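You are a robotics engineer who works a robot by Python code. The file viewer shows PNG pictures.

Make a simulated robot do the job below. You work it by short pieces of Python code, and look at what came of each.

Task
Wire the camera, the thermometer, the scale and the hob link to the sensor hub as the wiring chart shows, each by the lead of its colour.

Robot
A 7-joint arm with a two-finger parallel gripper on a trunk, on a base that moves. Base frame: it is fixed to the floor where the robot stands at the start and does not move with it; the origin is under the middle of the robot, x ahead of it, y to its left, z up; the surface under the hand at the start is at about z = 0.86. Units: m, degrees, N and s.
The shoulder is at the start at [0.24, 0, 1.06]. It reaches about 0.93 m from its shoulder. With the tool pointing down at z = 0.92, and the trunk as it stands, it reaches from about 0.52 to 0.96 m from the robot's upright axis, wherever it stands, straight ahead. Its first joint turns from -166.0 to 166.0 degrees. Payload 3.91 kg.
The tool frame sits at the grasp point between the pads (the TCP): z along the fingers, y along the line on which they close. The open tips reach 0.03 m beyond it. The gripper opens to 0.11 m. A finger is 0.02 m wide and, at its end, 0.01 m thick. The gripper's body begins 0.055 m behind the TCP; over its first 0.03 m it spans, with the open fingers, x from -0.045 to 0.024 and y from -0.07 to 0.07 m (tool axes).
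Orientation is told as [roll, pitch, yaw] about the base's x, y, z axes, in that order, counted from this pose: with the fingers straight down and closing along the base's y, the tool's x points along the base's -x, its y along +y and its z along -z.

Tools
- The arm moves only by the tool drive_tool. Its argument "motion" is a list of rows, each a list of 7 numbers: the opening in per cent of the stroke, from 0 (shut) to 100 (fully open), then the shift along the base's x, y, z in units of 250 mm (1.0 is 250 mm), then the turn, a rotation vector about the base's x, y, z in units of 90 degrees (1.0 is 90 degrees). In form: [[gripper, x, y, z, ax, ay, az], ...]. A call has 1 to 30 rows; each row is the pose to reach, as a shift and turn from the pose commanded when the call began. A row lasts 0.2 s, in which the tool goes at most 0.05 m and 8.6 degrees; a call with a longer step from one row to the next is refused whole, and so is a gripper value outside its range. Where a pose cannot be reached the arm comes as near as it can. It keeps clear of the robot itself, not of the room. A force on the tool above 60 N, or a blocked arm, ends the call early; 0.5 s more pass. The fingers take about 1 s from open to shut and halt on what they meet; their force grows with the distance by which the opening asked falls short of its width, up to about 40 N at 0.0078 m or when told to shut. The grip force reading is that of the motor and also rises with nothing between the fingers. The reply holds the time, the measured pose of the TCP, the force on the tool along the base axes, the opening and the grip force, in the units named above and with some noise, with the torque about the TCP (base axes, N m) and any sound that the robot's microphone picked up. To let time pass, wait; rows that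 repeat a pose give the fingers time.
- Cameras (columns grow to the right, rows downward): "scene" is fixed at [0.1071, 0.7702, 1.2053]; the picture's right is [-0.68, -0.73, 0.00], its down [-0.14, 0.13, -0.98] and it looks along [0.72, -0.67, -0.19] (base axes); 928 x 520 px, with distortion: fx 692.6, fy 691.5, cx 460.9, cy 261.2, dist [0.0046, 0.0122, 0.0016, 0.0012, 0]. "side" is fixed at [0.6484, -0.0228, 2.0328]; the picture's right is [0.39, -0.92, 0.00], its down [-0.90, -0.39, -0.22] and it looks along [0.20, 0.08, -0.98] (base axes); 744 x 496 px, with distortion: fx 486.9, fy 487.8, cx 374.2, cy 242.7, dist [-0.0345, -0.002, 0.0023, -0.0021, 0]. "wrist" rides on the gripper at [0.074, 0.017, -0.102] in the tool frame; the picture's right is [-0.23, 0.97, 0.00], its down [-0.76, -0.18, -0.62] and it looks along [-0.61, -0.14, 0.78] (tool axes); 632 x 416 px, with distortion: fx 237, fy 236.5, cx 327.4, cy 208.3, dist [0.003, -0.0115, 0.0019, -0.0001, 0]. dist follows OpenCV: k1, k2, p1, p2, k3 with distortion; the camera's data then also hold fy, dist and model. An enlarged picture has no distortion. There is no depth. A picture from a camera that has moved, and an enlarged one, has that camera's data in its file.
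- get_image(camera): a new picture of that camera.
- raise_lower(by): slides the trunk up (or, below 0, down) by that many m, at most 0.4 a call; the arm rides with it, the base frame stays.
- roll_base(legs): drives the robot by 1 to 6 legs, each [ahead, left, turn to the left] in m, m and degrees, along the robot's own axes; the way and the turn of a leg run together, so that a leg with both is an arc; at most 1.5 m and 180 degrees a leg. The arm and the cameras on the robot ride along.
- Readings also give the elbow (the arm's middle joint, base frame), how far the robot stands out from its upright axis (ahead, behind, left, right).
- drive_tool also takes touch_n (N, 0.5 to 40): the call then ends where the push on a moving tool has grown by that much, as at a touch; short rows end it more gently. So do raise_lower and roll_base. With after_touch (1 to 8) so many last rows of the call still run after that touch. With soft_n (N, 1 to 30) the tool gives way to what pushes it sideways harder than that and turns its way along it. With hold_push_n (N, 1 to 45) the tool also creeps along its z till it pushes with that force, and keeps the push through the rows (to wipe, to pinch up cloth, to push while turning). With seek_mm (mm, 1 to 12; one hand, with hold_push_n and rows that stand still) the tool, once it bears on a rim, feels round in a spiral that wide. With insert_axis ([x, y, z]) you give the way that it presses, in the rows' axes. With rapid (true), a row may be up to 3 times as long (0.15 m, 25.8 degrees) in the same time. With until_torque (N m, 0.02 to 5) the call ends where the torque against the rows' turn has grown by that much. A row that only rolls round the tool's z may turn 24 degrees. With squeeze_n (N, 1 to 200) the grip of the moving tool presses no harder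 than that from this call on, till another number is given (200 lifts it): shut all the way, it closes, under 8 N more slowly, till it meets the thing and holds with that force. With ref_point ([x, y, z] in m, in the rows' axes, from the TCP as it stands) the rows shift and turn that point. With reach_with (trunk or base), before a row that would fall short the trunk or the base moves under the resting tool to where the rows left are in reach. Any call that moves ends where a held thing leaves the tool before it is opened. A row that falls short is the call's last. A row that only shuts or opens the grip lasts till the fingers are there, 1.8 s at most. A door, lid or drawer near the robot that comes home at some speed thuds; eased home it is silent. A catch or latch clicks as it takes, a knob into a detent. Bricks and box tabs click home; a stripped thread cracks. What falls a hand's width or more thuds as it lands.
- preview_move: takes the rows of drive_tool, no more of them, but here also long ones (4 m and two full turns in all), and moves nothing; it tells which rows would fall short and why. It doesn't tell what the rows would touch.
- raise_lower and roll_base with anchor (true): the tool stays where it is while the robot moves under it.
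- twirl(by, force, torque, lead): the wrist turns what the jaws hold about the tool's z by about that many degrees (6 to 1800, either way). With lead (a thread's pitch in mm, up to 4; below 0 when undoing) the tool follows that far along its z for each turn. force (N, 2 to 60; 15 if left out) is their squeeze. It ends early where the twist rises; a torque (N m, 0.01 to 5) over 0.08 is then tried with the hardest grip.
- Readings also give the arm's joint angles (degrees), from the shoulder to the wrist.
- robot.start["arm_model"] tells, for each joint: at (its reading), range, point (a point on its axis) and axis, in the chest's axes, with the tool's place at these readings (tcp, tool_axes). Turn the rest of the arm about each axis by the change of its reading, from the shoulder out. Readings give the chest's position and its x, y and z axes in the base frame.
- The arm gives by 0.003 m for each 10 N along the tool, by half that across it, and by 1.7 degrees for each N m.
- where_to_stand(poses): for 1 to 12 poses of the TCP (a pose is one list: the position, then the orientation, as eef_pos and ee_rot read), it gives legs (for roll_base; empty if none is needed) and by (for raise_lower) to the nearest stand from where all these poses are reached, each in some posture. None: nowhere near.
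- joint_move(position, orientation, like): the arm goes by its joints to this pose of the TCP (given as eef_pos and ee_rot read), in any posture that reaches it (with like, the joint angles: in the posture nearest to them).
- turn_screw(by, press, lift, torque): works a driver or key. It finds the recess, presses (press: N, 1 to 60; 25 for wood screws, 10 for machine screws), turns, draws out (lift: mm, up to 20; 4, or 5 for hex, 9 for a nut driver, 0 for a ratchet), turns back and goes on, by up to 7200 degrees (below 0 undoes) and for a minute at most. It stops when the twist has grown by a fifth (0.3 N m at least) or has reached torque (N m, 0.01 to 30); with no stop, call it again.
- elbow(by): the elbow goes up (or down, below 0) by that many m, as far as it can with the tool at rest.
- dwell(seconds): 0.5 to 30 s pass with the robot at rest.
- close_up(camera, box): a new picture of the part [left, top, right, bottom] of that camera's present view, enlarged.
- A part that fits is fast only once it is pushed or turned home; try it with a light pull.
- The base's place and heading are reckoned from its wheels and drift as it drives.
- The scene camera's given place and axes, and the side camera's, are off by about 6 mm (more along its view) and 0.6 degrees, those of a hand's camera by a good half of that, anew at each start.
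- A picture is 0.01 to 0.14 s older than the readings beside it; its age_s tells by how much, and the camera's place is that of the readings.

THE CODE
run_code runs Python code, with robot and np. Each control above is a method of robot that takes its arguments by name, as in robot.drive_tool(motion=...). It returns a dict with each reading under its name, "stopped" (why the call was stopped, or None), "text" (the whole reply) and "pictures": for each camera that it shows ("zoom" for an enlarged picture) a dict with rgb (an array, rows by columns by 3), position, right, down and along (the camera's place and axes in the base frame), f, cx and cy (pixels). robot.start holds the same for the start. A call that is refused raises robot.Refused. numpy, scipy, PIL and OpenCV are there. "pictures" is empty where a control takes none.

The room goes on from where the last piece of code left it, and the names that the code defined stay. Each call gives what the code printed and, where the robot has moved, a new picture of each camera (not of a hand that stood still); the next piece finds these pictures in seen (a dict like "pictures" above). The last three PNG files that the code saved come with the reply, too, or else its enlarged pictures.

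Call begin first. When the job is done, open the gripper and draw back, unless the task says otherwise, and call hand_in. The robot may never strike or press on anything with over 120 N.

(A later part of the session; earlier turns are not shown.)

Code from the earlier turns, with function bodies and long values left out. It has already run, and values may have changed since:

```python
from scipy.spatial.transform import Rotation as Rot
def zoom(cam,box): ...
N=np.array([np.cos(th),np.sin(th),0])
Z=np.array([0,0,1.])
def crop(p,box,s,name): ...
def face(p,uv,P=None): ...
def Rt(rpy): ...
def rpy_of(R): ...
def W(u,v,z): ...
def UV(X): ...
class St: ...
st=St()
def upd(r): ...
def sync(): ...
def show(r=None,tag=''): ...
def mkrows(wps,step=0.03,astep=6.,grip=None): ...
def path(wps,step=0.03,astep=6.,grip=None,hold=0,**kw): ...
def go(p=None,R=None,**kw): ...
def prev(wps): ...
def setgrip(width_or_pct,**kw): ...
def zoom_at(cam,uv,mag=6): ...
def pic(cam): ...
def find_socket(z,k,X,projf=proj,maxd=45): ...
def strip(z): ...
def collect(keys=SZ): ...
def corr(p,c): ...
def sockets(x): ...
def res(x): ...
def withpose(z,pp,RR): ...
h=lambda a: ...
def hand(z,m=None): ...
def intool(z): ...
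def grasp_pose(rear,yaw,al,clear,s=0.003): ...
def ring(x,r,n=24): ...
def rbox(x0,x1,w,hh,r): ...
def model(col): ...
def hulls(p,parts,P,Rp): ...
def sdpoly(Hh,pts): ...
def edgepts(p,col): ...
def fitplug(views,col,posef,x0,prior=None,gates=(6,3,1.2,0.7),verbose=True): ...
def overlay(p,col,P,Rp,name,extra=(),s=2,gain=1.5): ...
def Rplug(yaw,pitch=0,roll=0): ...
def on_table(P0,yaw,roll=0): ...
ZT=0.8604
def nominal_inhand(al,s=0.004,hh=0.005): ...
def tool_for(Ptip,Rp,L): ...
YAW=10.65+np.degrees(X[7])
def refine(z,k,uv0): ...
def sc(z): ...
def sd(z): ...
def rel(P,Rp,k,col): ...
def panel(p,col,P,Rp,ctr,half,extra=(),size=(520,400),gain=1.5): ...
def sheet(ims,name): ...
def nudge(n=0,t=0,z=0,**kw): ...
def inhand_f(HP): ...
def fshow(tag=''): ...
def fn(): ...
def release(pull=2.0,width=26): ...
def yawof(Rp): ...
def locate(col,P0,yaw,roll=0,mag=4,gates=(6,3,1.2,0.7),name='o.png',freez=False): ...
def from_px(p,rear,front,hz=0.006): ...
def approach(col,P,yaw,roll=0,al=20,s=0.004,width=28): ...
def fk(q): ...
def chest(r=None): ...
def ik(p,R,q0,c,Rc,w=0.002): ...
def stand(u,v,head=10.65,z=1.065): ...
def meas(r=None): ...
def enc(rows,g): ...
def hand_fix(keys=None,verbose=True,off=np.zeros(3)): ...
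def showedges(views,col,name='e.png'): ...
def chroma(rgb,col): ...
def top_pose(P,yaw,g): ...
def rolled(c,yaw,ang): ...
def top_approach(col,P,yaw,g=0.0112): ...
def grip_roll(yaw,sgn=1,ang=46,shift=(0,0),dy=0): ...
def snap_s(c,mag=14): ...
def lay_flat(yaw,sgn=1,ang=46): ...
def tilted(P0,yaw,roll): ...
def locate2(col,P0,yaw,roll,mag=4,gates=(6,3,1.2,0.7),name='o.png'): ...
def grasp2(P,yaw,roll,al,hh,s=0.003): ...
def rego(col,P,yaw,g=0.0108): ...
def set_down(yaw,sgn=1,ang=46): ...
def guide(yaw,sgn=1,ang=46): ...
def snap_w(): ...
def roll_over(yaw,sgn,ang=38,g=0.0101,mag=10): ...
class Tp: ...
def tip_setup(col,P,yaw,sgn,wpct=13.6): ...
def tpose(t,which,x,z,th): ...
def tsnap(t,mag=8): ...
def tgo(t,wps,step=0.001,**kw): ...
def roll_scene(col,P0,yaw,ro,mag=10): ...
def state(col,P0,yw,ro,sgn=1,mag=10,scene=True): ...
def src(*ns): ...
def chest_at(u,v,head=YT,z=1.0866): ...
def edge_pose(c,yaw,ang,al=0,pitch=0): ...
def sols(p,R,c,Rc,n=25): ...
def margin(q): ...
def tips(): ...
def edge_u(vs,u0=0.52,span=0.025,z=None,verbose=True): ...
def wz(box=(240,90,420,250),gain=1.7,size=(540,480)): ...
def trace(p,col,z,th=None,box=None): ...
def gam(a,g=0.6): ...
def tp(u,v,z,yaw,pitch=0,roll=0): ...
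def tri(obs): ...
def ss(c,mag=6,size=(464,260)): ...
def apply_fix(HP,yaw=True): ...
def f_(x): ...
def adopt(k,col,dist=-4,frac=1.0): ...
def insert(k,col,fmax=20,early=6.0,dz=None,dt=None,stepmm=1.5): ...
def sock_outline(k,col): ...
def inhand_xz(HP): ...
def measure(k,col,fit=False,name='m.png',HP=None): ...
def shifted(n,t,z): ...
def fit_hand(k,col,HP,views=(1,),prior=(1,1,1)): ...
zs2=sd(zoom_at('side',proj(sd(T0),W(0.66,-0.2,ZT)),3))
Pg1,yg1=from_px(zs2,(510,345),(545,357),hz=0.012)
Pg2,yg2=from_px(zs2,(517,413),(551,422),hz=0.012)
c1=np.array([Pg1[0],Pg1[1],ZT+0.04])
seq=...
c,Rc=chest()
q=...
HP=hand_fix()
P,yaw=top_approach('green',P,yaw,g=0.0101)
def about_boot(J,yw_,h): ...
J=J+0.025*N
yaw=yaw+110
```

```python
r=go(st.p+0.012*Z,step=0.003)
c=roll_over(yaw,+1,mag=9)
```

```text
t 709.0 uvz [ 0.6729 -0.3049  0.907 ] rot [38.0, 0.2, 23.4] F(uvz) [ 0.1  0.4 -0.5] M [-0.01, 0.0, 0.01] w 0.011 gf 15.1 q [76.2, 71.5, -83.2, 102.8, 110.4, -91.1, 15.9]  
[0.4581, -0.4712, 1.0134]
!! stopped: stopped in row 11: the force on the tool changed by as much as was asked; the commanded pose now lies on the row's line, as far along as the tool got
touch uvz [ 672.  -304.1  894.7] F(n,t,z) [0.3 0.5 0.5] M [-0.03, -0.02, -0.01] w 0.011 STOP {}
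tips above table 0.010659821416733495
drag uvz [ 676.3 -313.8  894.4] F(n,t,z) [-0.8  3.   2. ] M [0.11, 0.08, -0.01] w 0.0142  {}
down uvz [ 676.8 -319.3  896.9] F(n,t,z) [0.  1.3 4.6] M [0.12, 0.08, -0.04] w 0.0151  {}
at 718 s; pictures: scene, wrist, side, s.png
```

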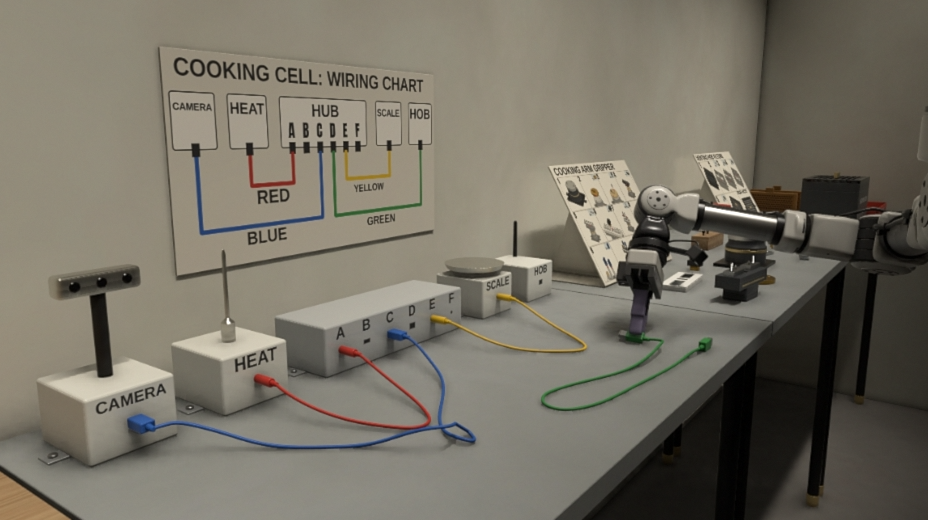

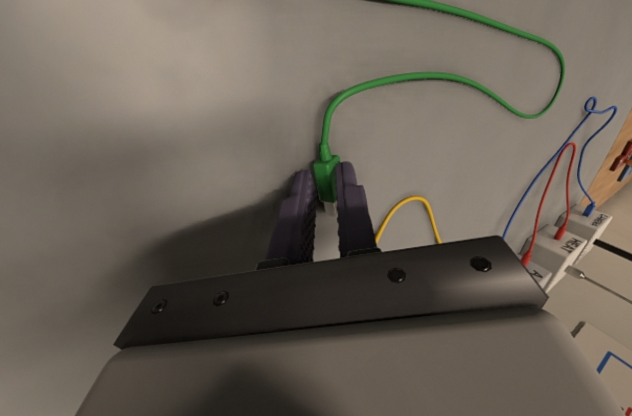

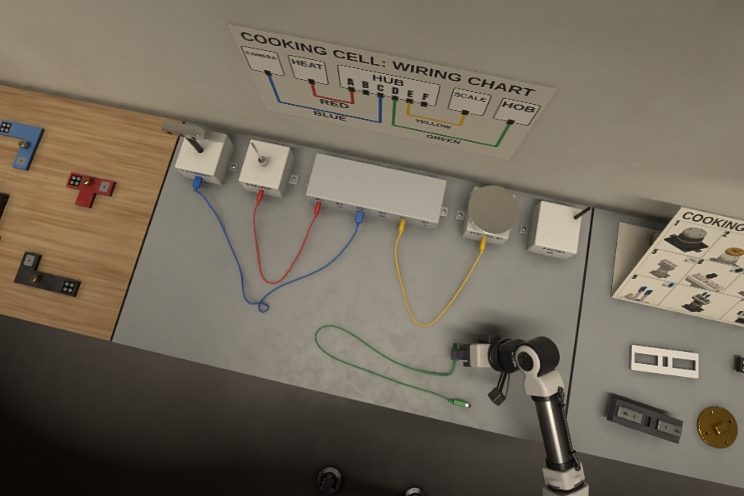

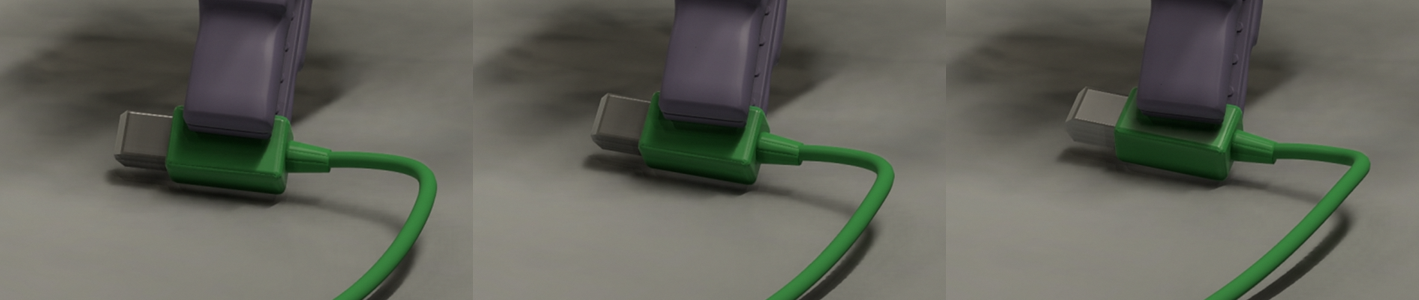

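```python
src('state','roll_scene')
P0=tips()-0.014*Rplug(yaw)[:,0]+0.003*Rplug(yaw)[:,1]
P,yw,ro=locate2('green',P0,yaw,-30,mag=5); print(UV(P),yw,ro)
pm,Rm=meas(); print('tips rel',np.round((pm+Rm@[0,0,0.03]-P)@Rplug(yw)*1000,1))
sheet([ss(J,12,(696,390)),wz((270,110,390,230),size=(390,390))],'s.png')
```

```text
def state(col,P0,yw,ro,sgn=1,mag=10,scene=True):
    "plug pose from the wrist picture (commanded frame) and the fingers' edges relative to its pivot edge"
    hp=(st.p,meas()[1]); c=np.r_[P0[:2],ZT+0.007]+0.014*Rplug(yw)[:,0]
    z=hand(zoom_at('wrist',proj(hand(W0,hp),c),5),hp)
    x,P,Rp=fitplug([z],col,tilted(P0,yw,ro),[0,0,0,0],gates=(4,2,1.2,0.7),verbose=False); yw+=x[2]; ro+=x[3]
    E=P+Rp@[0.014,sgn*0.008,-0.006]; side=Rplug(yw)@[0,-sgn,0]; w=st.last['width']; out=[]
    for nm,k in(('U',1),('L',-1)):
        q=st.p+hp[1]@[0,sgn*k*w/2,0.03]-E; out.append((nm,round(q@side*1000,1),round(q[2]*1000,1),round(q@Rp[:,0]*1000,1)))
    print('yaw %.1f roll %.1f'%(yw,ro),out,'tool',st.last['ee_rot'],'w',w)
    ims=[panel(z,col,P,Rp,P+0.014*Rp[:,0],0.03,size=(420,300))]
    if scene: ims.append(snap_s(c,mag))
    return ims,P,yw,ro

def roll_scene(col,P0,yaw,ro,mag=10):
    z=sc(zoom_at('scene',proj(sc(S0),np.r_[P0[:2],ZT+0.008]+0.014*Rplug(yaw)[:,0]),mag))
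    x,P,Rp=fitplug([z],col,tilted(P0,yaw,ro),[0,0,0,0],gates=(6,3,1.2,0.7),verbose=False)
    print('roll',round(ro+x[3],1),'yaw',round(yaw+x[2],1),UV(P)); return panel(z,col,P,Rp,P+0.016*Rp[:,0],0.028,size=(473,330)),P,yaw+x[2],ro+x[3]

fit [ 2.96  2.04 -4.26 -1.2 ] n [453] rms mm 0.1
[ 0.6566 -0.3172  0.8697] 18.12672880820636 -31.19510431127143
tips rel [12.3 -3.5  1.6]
at 718 s; pictures: o.png, s.png
```

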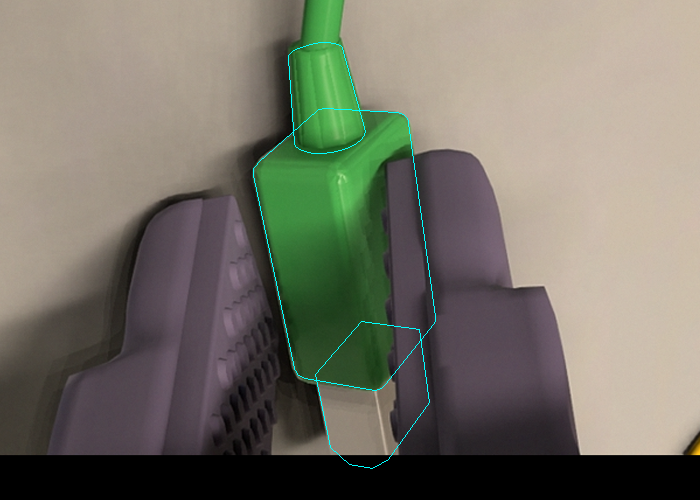

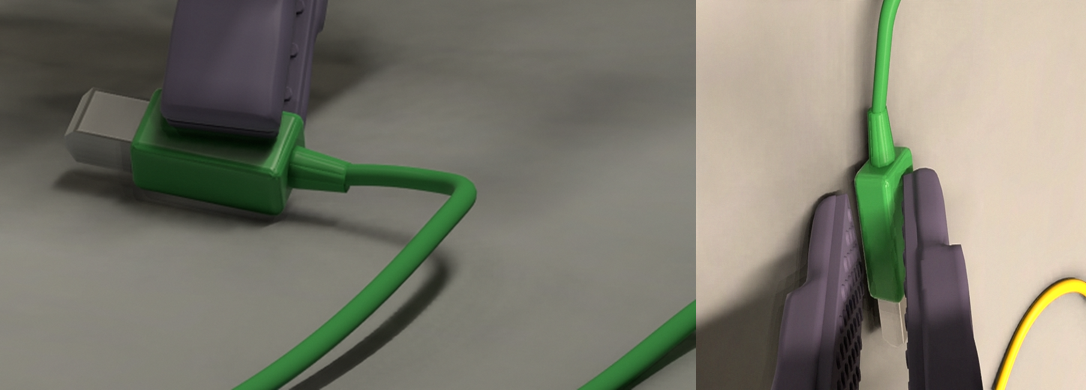

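```python
sgn=1; side=Rplug(yaw)@[0,-sgn,0]
mm=lambda a:-np.cos(np.radians(a))*side+np.sin(np.radians(a))*Z
w=0.0151; U0=tips()+w/2*mm(31); print('U height',U0[2]-ZT)
def upose(dx,dz,a,w,yw_=None): return rolled(U0+dx*side+dz*Z-w/2*mm(a),yaw,sgn*a)
r=path([upose(0.003,-0.0004,24,w)],step=0.001,astep=1.5,hold=1,touch_n=8); fshow('a'); ims=[ss(J,12,(464,260))]
w=0.019
r=path([upose(0.005,-0.001,20,w)],step=0.001,astep=1.5,hold=1,grip=w/0.11*100,touch_n=8); fshow('b')
r=path([upose(0.008,-0.0024,18,w)],step=0.001,astep=1.5,hold=2,touch_n=6); fshow('c'); ims.append(ss(J,12,(464,260)))
P,yw,ro=locate2('green',P+0.004*side,yw,-5,mag=5); print(UV(P),yw,ro)
sheet(ims,'s.png')
```

```text
U height 0.012557753855234388
!! stopped: stopped in row 6: the held thing left the tool; the commanded pose is now the measured one
a uvz [ 677.5 -320.9  898.2] F(n,t,z) [-0.4 -0.7  0. ] M [0.0, 0.0, 0.01] w 0.0143 STOP {}
b uvz [ 675.4 -321.2  896.3] F(n,t,z) [ 0.8 -1.8  5.3] M [0.03, 0.01, 0.02] w 0.0191  {}
c uvz [ 675.1 -321.3  896.4] F(n,t,z) [0.7 2.9 5.7] M [0.13, 0.01, -0.02] w 0.0198  {}
fit [-2.17 -0.75 -4.22  4.98] n [411] rms mm 0.28
[ 0.6552 -0.3214  0.8664] 13.91017880053732 -0.017603293838202028
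at 722 s; pictures: scene, wrist, side, o.png, s.png
```

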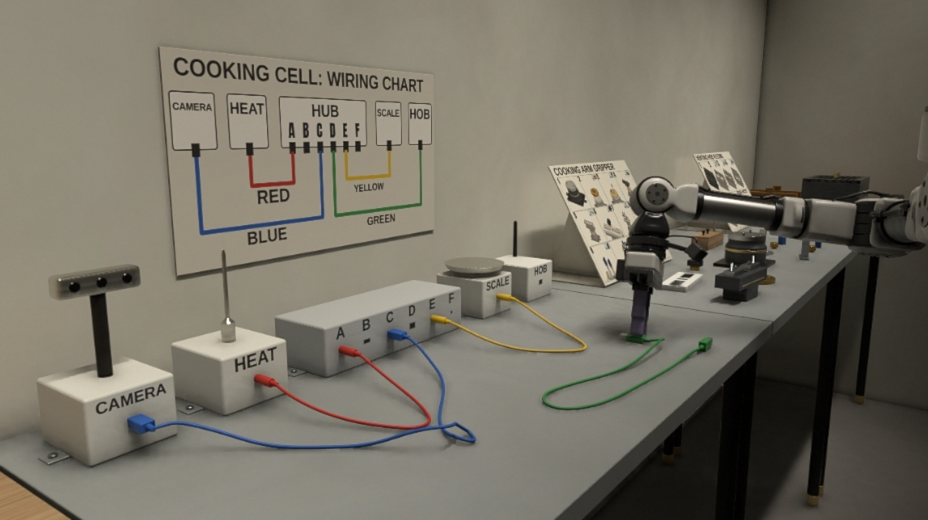

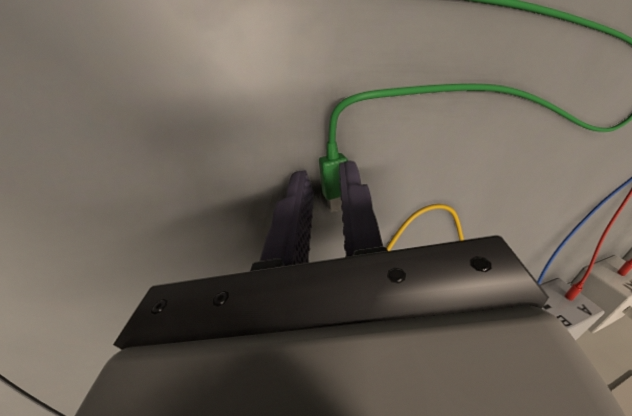

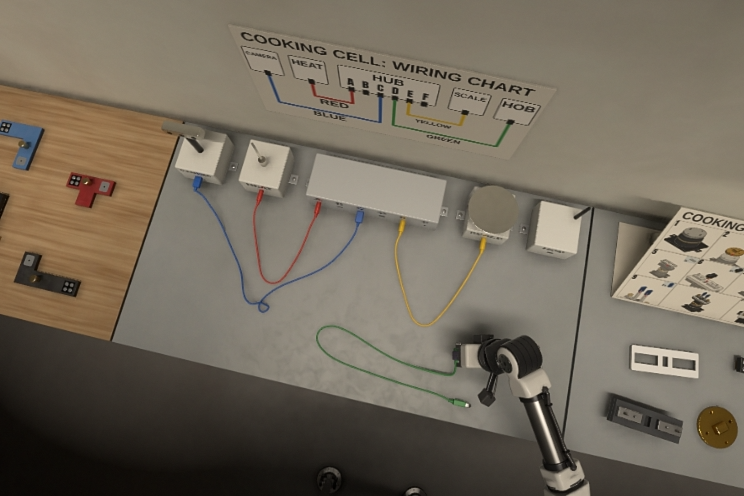

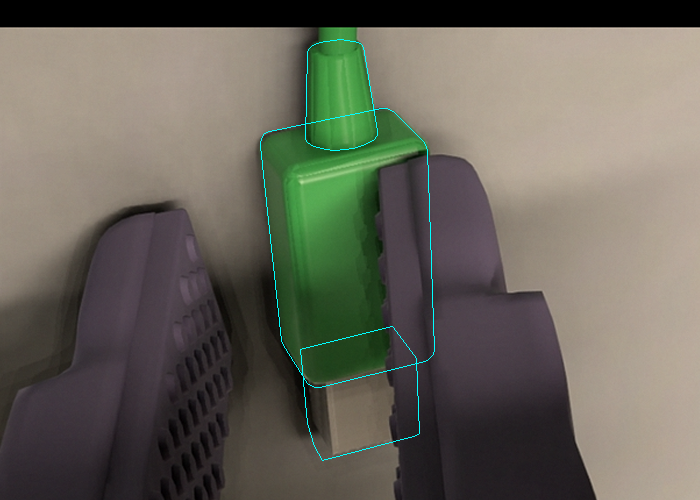

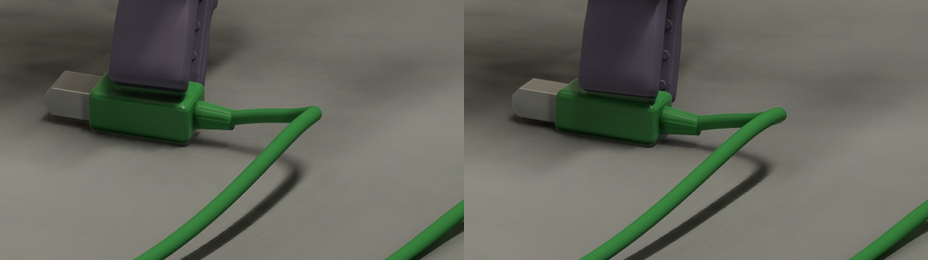

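```python
ims=[]
r=go(st.p+0.003*Z,step=0.0007,hold=2); fshow(); ims.append(ss(J,12,(464,260)))
r=go(st.p+0.003*Z,step=0.0007,hold=2); fshow(); ims.append(ss(J,12,(464,260)))
r=go(st.p+0.003*Z,step=0.0007,hold=2); fshow(); ims.append(ss(J,12,(464,260)))
P,yw,ro=locate2('green',P,yw,0,mag=5); print(UV(P),yw,ro)
sheet(ims,'s.png')
```

```text
uvz [ 674.6 -323.8  897. ] F(n,t,z) [0.3 0.4 0.9] M [0.03, 0.0, 0.01] w 0.0193  {}
 uvz [ 675.4 -321.4  900.7] F(n,t,z) [-0.4  0.3 -0.1] M [-0.02, -0.02, 0.02] w 0.0193  {}
 uvz [ 675.8 -322.5  905. ] F(n,t,z) [ 0.3 -0.2  0. ] M [-0.03, 0.0, -0.03] w 0.0193  {}
fit [  0.57   3.86  -1.9  -30.15] n [450] rms mm 0.13
[ 0.6564 -0.3177  0.8696] 12.013481810261355 -30.152581149060197
at 726 s; pictures: scene, wrist, side, o.png, s.png
```

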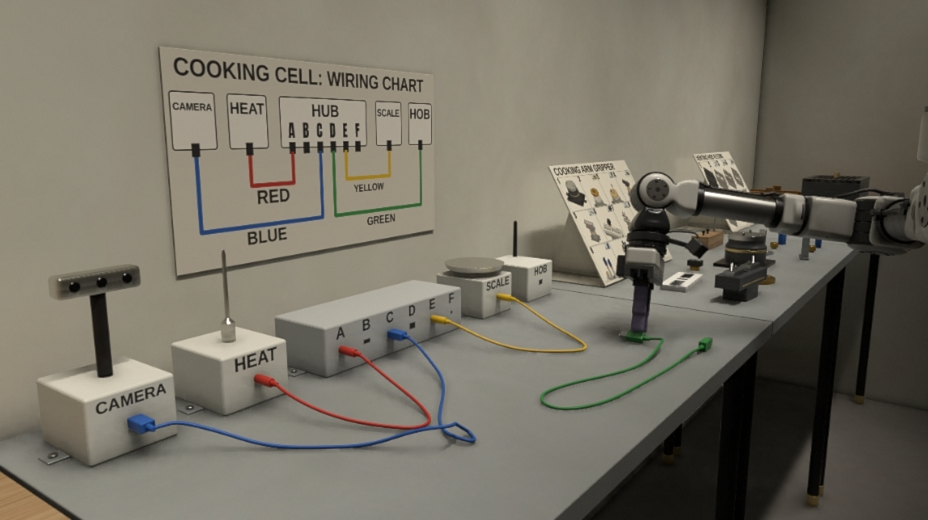

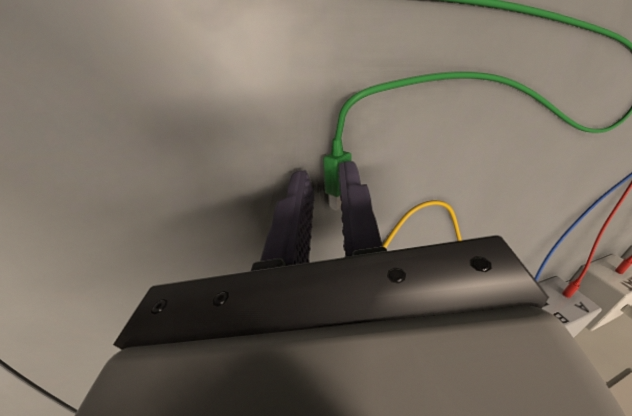

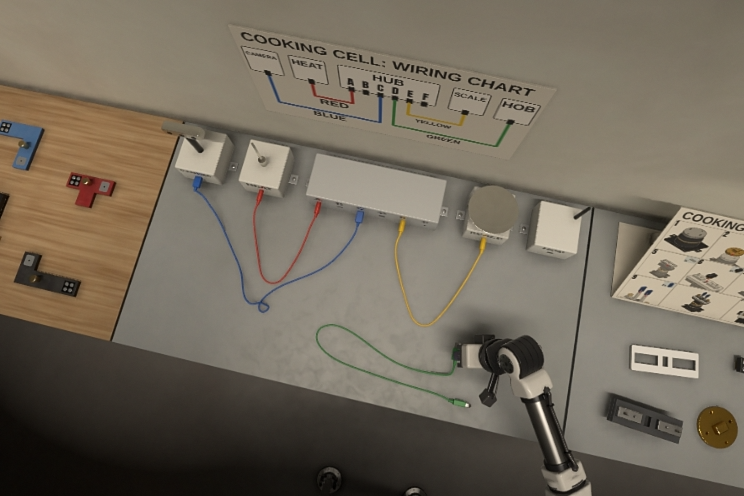

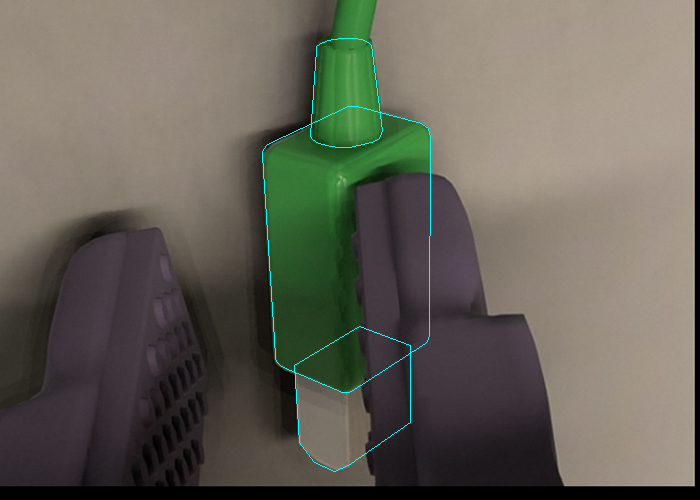

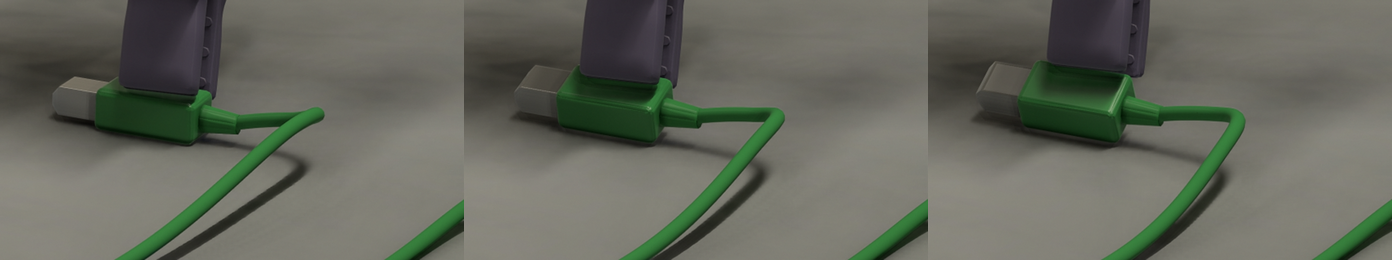

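```python
ims=[]
for i in range(3):
    r=go(st.p+0.002*Z,step=0.0007,hold=2); ims.append(ss(J,12,(464,260)))
    P,yw,ro=locate2('green',P,yw,ro,mag=5); print(UV(P),yw,ro)
    if ro<-42: break
sheet(ims,'s.png')
```

```text
fit [-1.2   0.66  0.09 -9.9 ] n [447] rms mm 0.18
[ 0.6554 -0.3169  0.8701] 12.105915841678875 -40.05538098922892
fit [ 0.36  0.76  0.06 -0.33] n [463] rms mm 0.19
[ 0.6559 -0.3162  0.8702] 12.162689957123716 -40.38962764471163
fit [ 0.69 -0.68 -0.11  1.66] n [457] rms mm 0.14
[ 0.6564 -0.317   0.8701] 12.048210045544725 -38.72927551015943
at 729 s; pictures: scene, wrist, side, o.png, s.png
```

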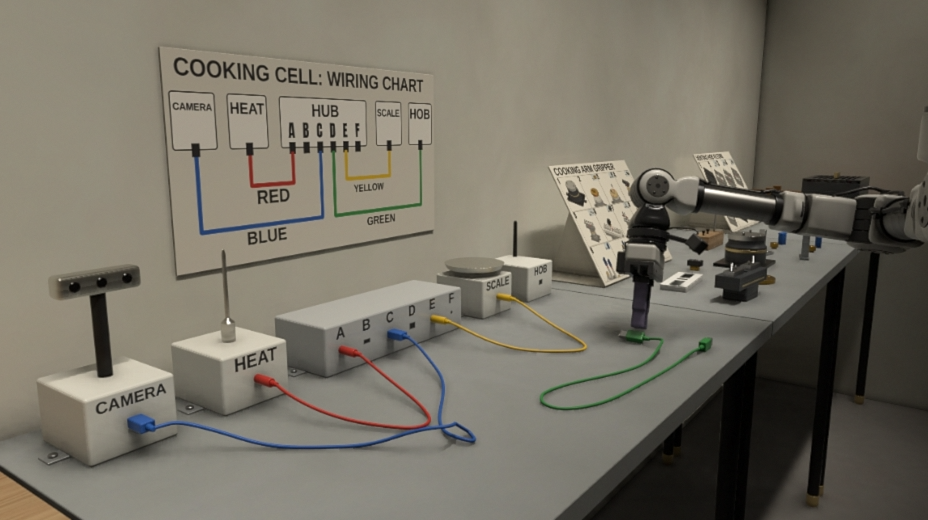

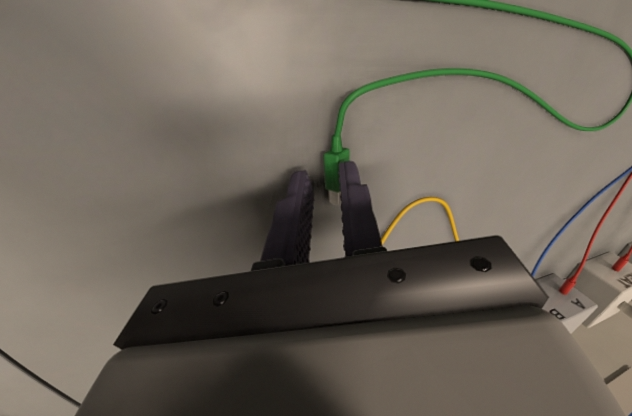

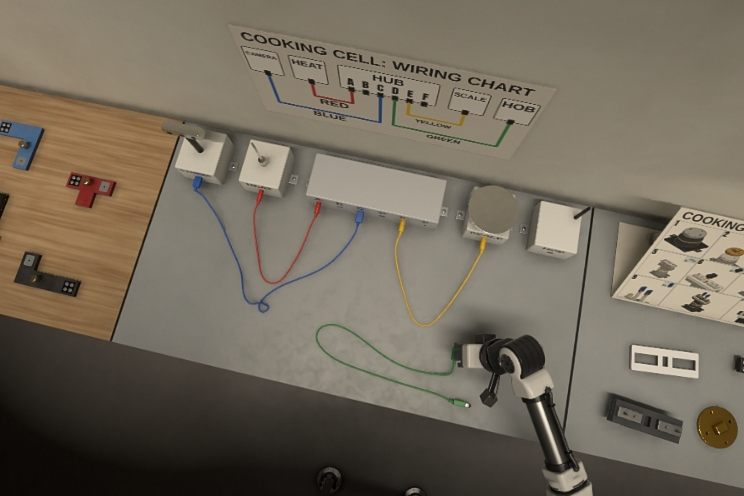

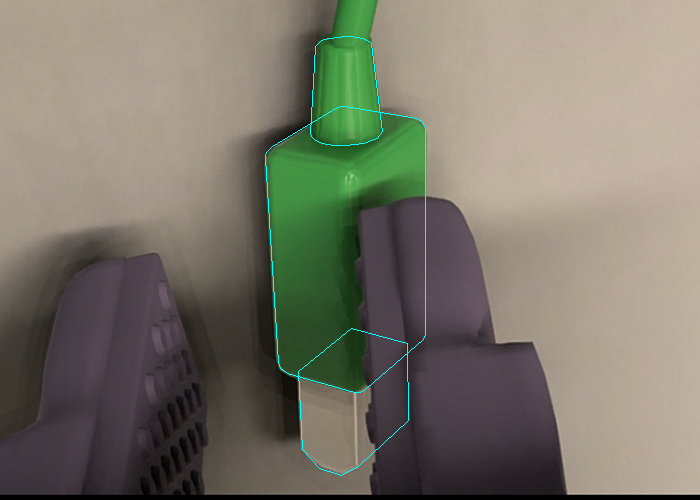

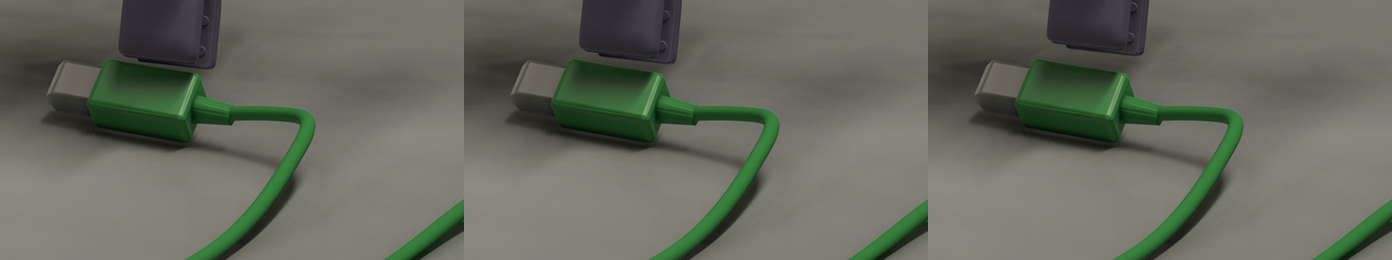

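```python
def lean_pose(P,yw,th,depth,a=0.013):
    C=P+a*Rplug(yw)[:,0]; R=rolled(C,yw,th)[1]; return rolled(C+depth*R[:,2],yw,th)
r=go(st.p+0.012*Z,step=0.004,grip=22)
r=path([lean_pose(P,yw,-14,-0.022)],step=0.006,astep=5,hold=2); show()
P,yw,ro=locate2('green',P,yw,ro,mag=5); print(UV(P),yw,ro)
p,R=lean_pose(P,yw,-14,-0.003); pm,_=meas(); dp=p-pm
r=go(st.p+dp,R,step=0.003,hold=1,touch_n=3); fshow()
P,yw,ro=locate2('green',P,yw,ro,mag=5); pm,Rm=meas(); print(UV(P),yw,ro,'tips-centre in tool axes',np.round((pm+Rm@[0,0,0.03]-P-0.013*Rplug(yw)[:,0])@Rm*1000,1))
sheet([ss(J,12,(696,390)),wz((270,110,390,230),size=(390,390))],'s.png')
```

```text
t 732.3 uvz [ 0.673  -0.2875  0.9189] rot [-14.0, 0.3, 12.8] F(uvz) [ 0.1 -0.5  0.2] M [-0.01, -0.03, 0.03] w 0.0241 gf 0.1 q [62.0, 90.9, -92.5, 118.6, 81.7, -99.0, 54.6]  
fit [-0.86  0.74  1.64 12.38] n [465] rms mm 0.26
[ 0.6557 -0.3161  0.8693] 13.685203828933105 -26.349640326769915
 uvz [ 673.1 -292.3  902.3] F(n,t,z) [ 0.1 -0.   0.1] M [0.02, 0.03, -0.01] w 0.0241  {}
fit [ 0.8  -0.11  0.32 -1.23] n [263] rms mm 0.25
[ 0.6565 -0.3164  0.8694] 14.00721275263932 -27.579723094456984 tips-centre in tool axes [ 0.   0.1 -3.9]
at 734 s; pictures: scene, wrist, side, o.png, s.png
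```

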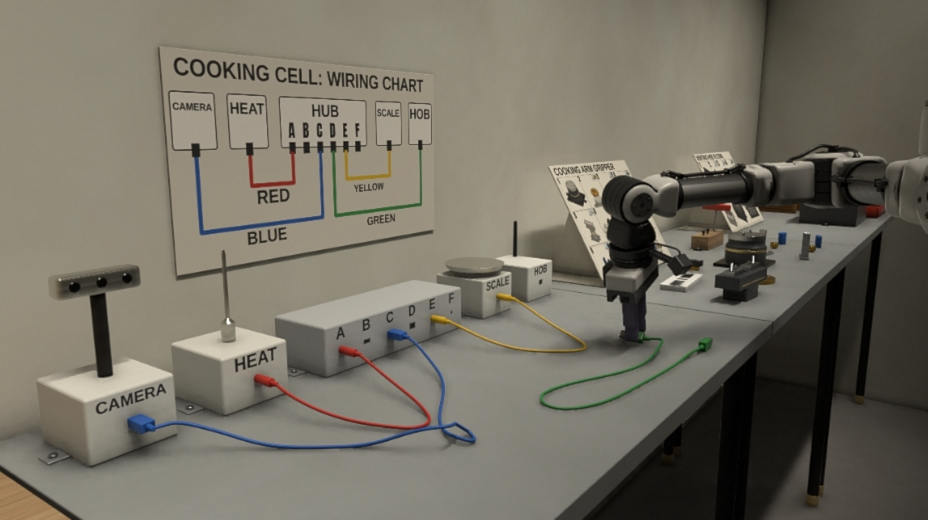

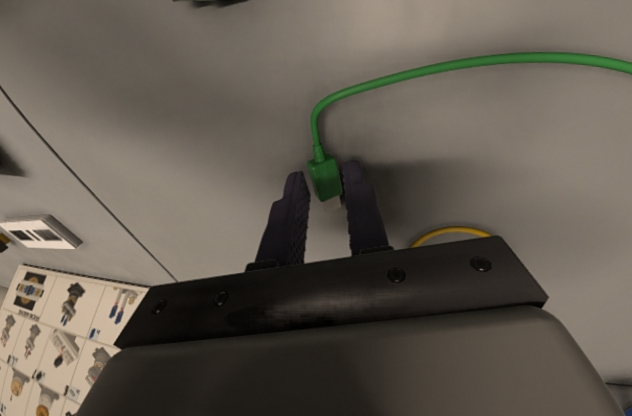

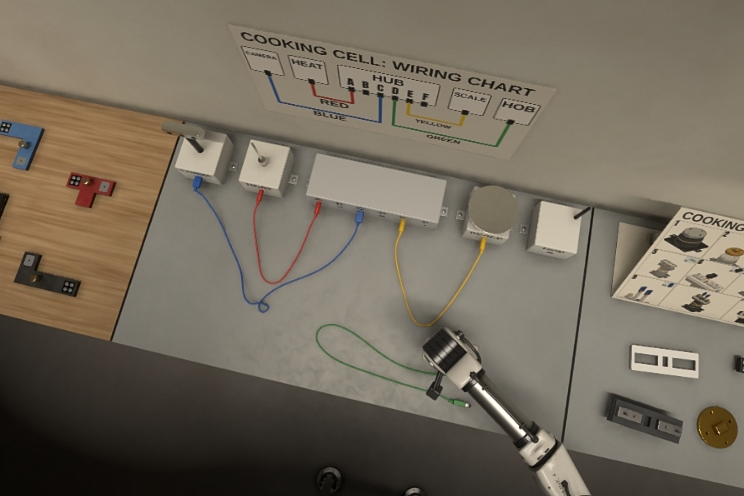

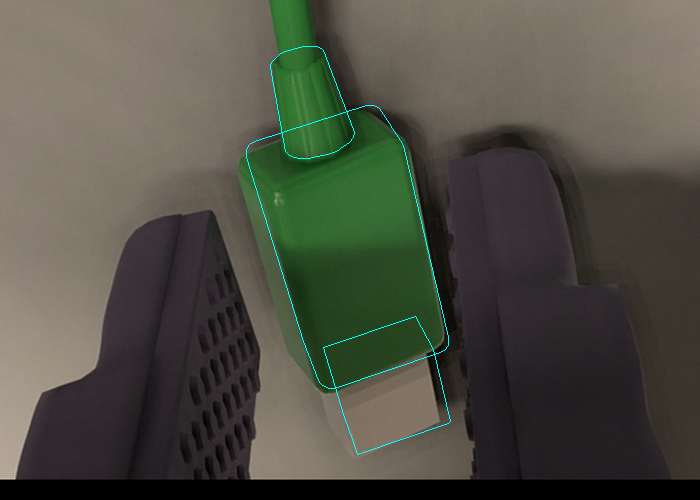

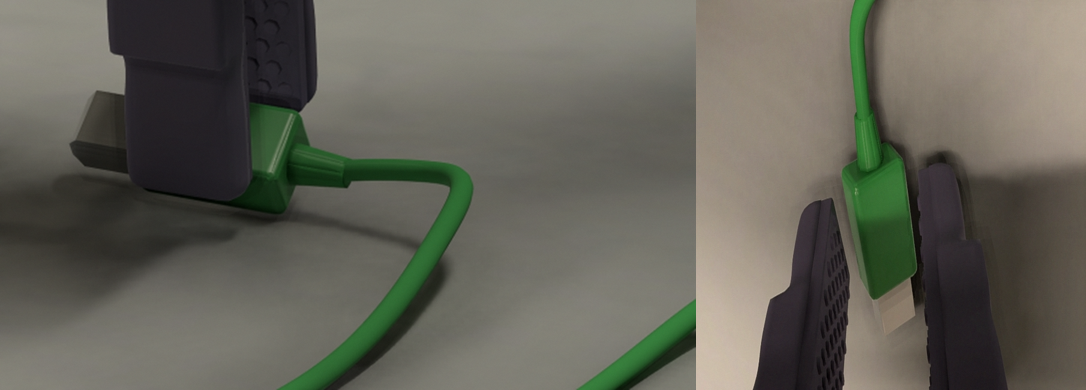

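```python
r=go(st.p+0.013*st.R[:,2],step=0.001,touch_n=2.5); fshow('touch')
r=go(st.p+0.0004*Z,hold=2); fshow(); pm,Rm=meas(); print('tips-centre in tool axes',np.round((pm+Rm@[0,0,0.03]-P-0.013*Rplug(yw)[:,0])@Rm*1000,1))
ims=[wz((270,110,390,230),size=(390,390))]
r=setgrip(0,squeeze_n=14); r=upd(robot.dwell(seconds=1.0)); show()
ims+=[wz((270,110,390,230),size=(390,390)),ss(J,12,(696,390))]; sheet(ims,'s.png')
```

```text
!! stopped: stopped in row 9: the force on the tool changed by as much as was asked; the commanded pose now lies on the row's line, as far along as the tool got
touch uvz [ 671.6 -294.1  895.3] F(n,t,z) [ 0.6 -0.5  0.7] M [-0.01, 0.0, -0.01] w 0.0241 STOP {}
 uvz [ 673.  -295.4  895.2] F(n,t,z) [ 0.1  0.2 -0.6] M [-0.03, -0.04, 0.03] w 0.0241  {}
tips-centre in tool axes [ 0.3 -1.2  3.7]
 t 739.3 uvz [ 0.673  -0.2953  0.8951] rot [-13.9, 0.2, 14.5] F(uvz) [-0.3 -0.4 -0.2] M [0.0, -0.02, -0.04] w 0.0192 gf 11.9 q [63.0, 89.0, -95.2, 118.6, 78.4, -97.2, 52.4]
at 739 s; pictures: scene, wrist, side, s.png
```

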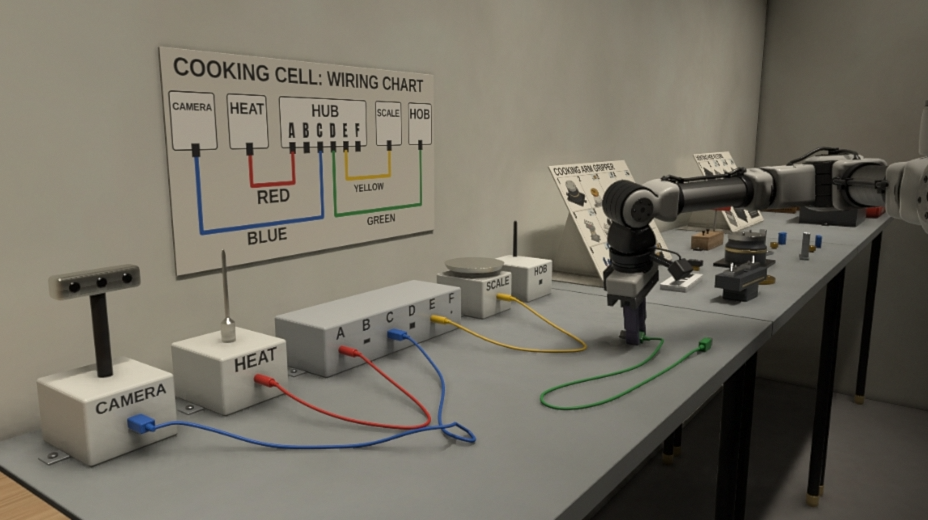

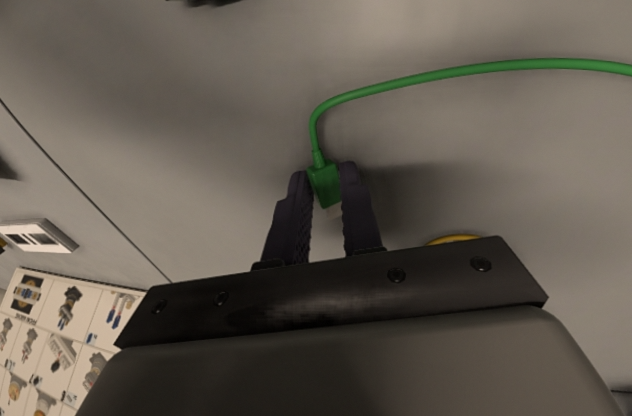

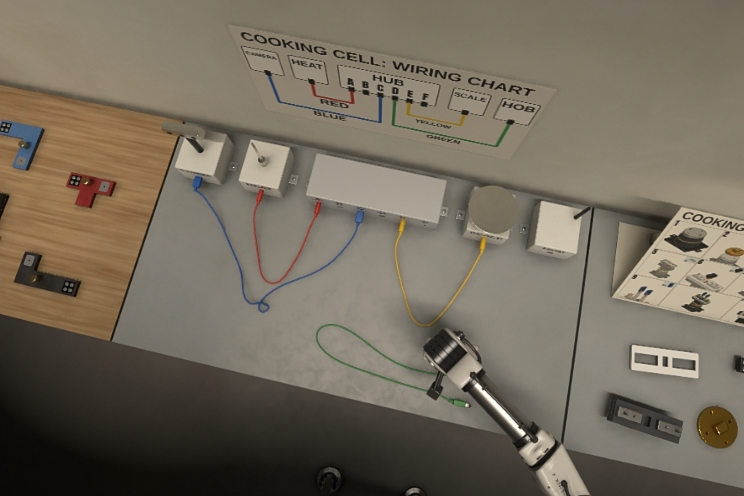

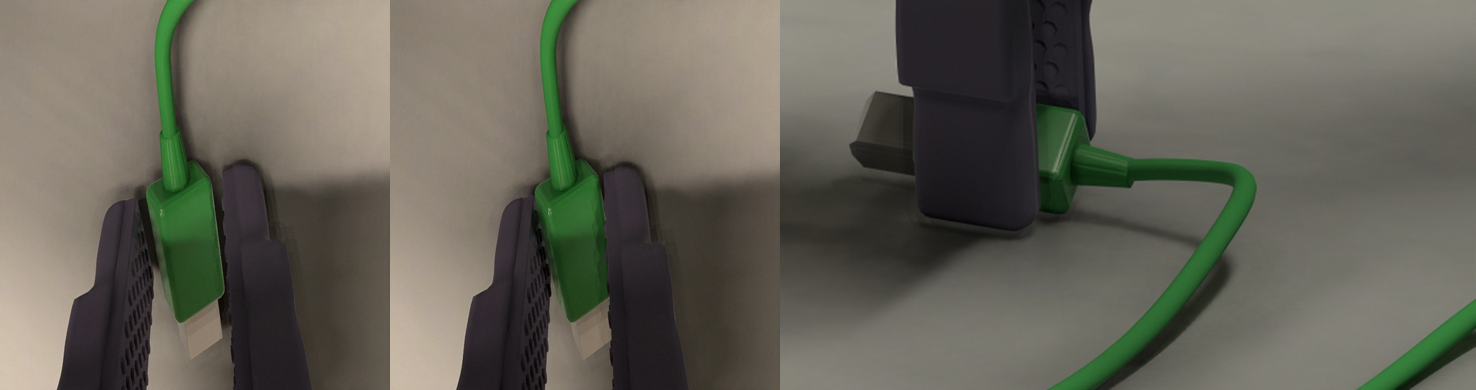

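```python
c=tips(); yt=st.last['ee_rot'][2]+np.degrees(Rot.from_matrix(st.CR).as_rotvec()[2]); print(c[2]-ZT,yt)
r=path([rolled(c+0.0005*Z,yt,-7),rolled(c+0.0003*Z,yt,0)],step=0.002,astep=2,hold=2,squeeze_n=7); show(); ims=[wz((270,110,390,230),size=(300,300))]
for i in range(8):
    r=go(st.p-0.001*Z,step=0.0005,hold=2); f=np.array(r['mean force']); print(i,'tips',round((tips()[2]-ZT)*1000,1),'Fz',f[2],'w',r['width'],'gf',r['gripper_force'])
    if i in(2,4): ims.append(wz((270,110,390,230),size=(300,300)))
    if r['stopped'] or f[2]>14 or r['width']<0.0163: break
ims+=[wz((270,110,390,230),size=(300,300)),ss(J,12,(535,300))]; sheet(ims,'s.png')
```

```text
0.006178682970763849 13.599231394021924
 t 741.4 uvz [ 0.6728 -0.3026  0.8965] rot [-0.1, -0.2, 14.4] F(uvz) [ 0.3 -0.3 -0.4] M [-0.02, 0.0, 0.0] w 0.0196 gf 8.2 q [69.8, 83.8, -90.7, 116.9, 83.9, -92.1, 43.9]  
0 tips 5.5 Fz -0.03 w 0.0196 gf 8.3
1 tips 4.5 Fz -0.01 w 0.0196 gf 8.8
2 tips 3.5 Fz 1.41 w 0.0196 gf 8.3
3 tips 2.5 Fz 4.31 w 0.0195 gf 8.4
4 tips 1.5 Fz 2.99 w 0.0188 gf 6.2
5 tips 0.5 Fz 1.46 w 0.0184 gf 4.7
6 tips -0.5 Fz 2.8 w 0.0176 gf 6.7
7 tips -1.5 Fz 5.27 w 0.0176 gf 6.4
at 749 s; pictures: scene, wrist, side, s.png
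```

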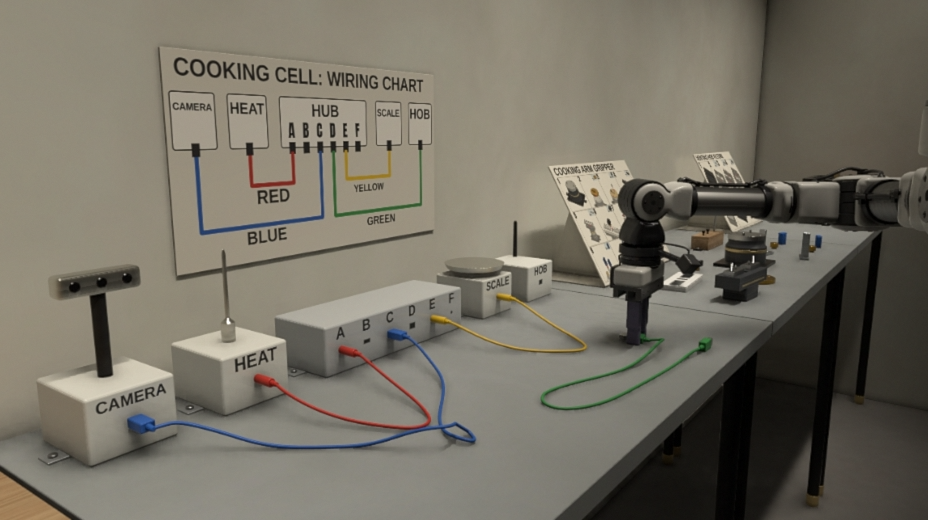

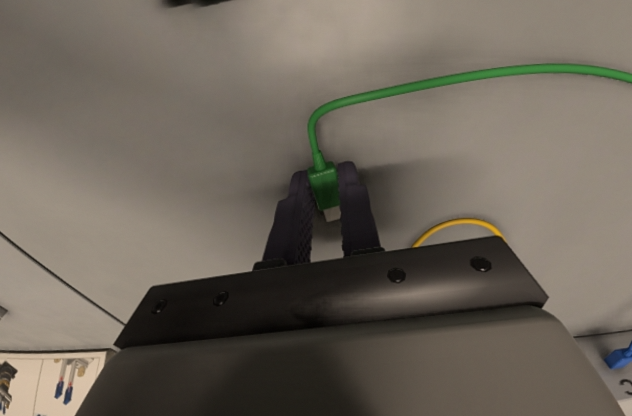

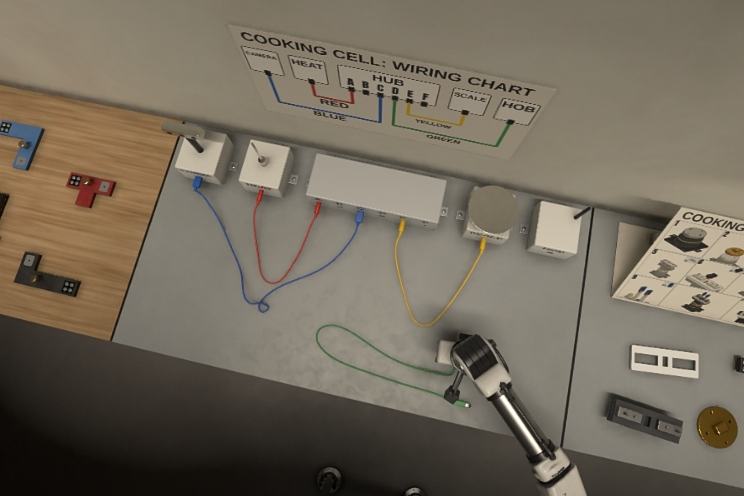

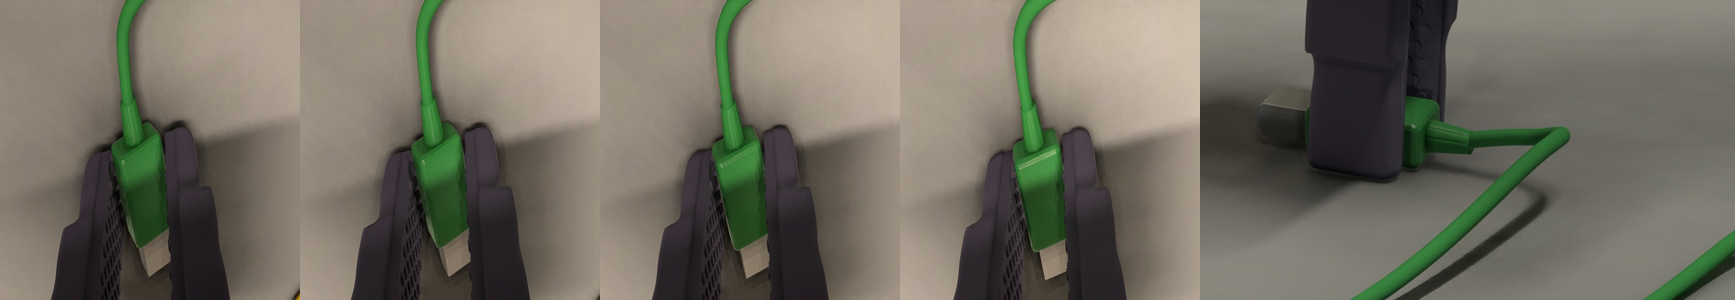

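```python
r=go(st.p+0.004*Z,step=0.001,hold=2); show()
r=go(st.p+0.001*Z,hold=5,squeeze_n=200); show()
for i in range(3):
    r=upd(robot.dwell(seconds=1.5)); print(r['width'],r['gripper_force'])
sheet([wz((270,110,390,230),size=(390,390)),ss(J,12,(696,390))],'s.png')
```

```text
t 750.3 uvz [ 0.672  -0.3007  0.8927] rot [-0.3, -0.2, 14.4] F(uvz) [0.9 0.3 0.4] M [0.0, 0.02, -0.02] w 0.0176 gf 6.3 q [69.8, 83.4, -91.1, 116.9, 83.3, -92.0, 44.0]  
 t 751.6 uvz [ 0.672  -0.3008  0.8926] rot [-0.3, -0.2, 14.4] F(uvz) [-0.7  0.   0.4] M [0.0, 0.01, -0.02] w 0.0172 gf 39.7 q [69.8, 83.4, -91.1, 116.9, 83.3, -92.0, 44.0]  
0.0172 40.1
0.017 39.8
0.017 40.2
at 756 s; pictures: scene, wrist, side, s.png
```

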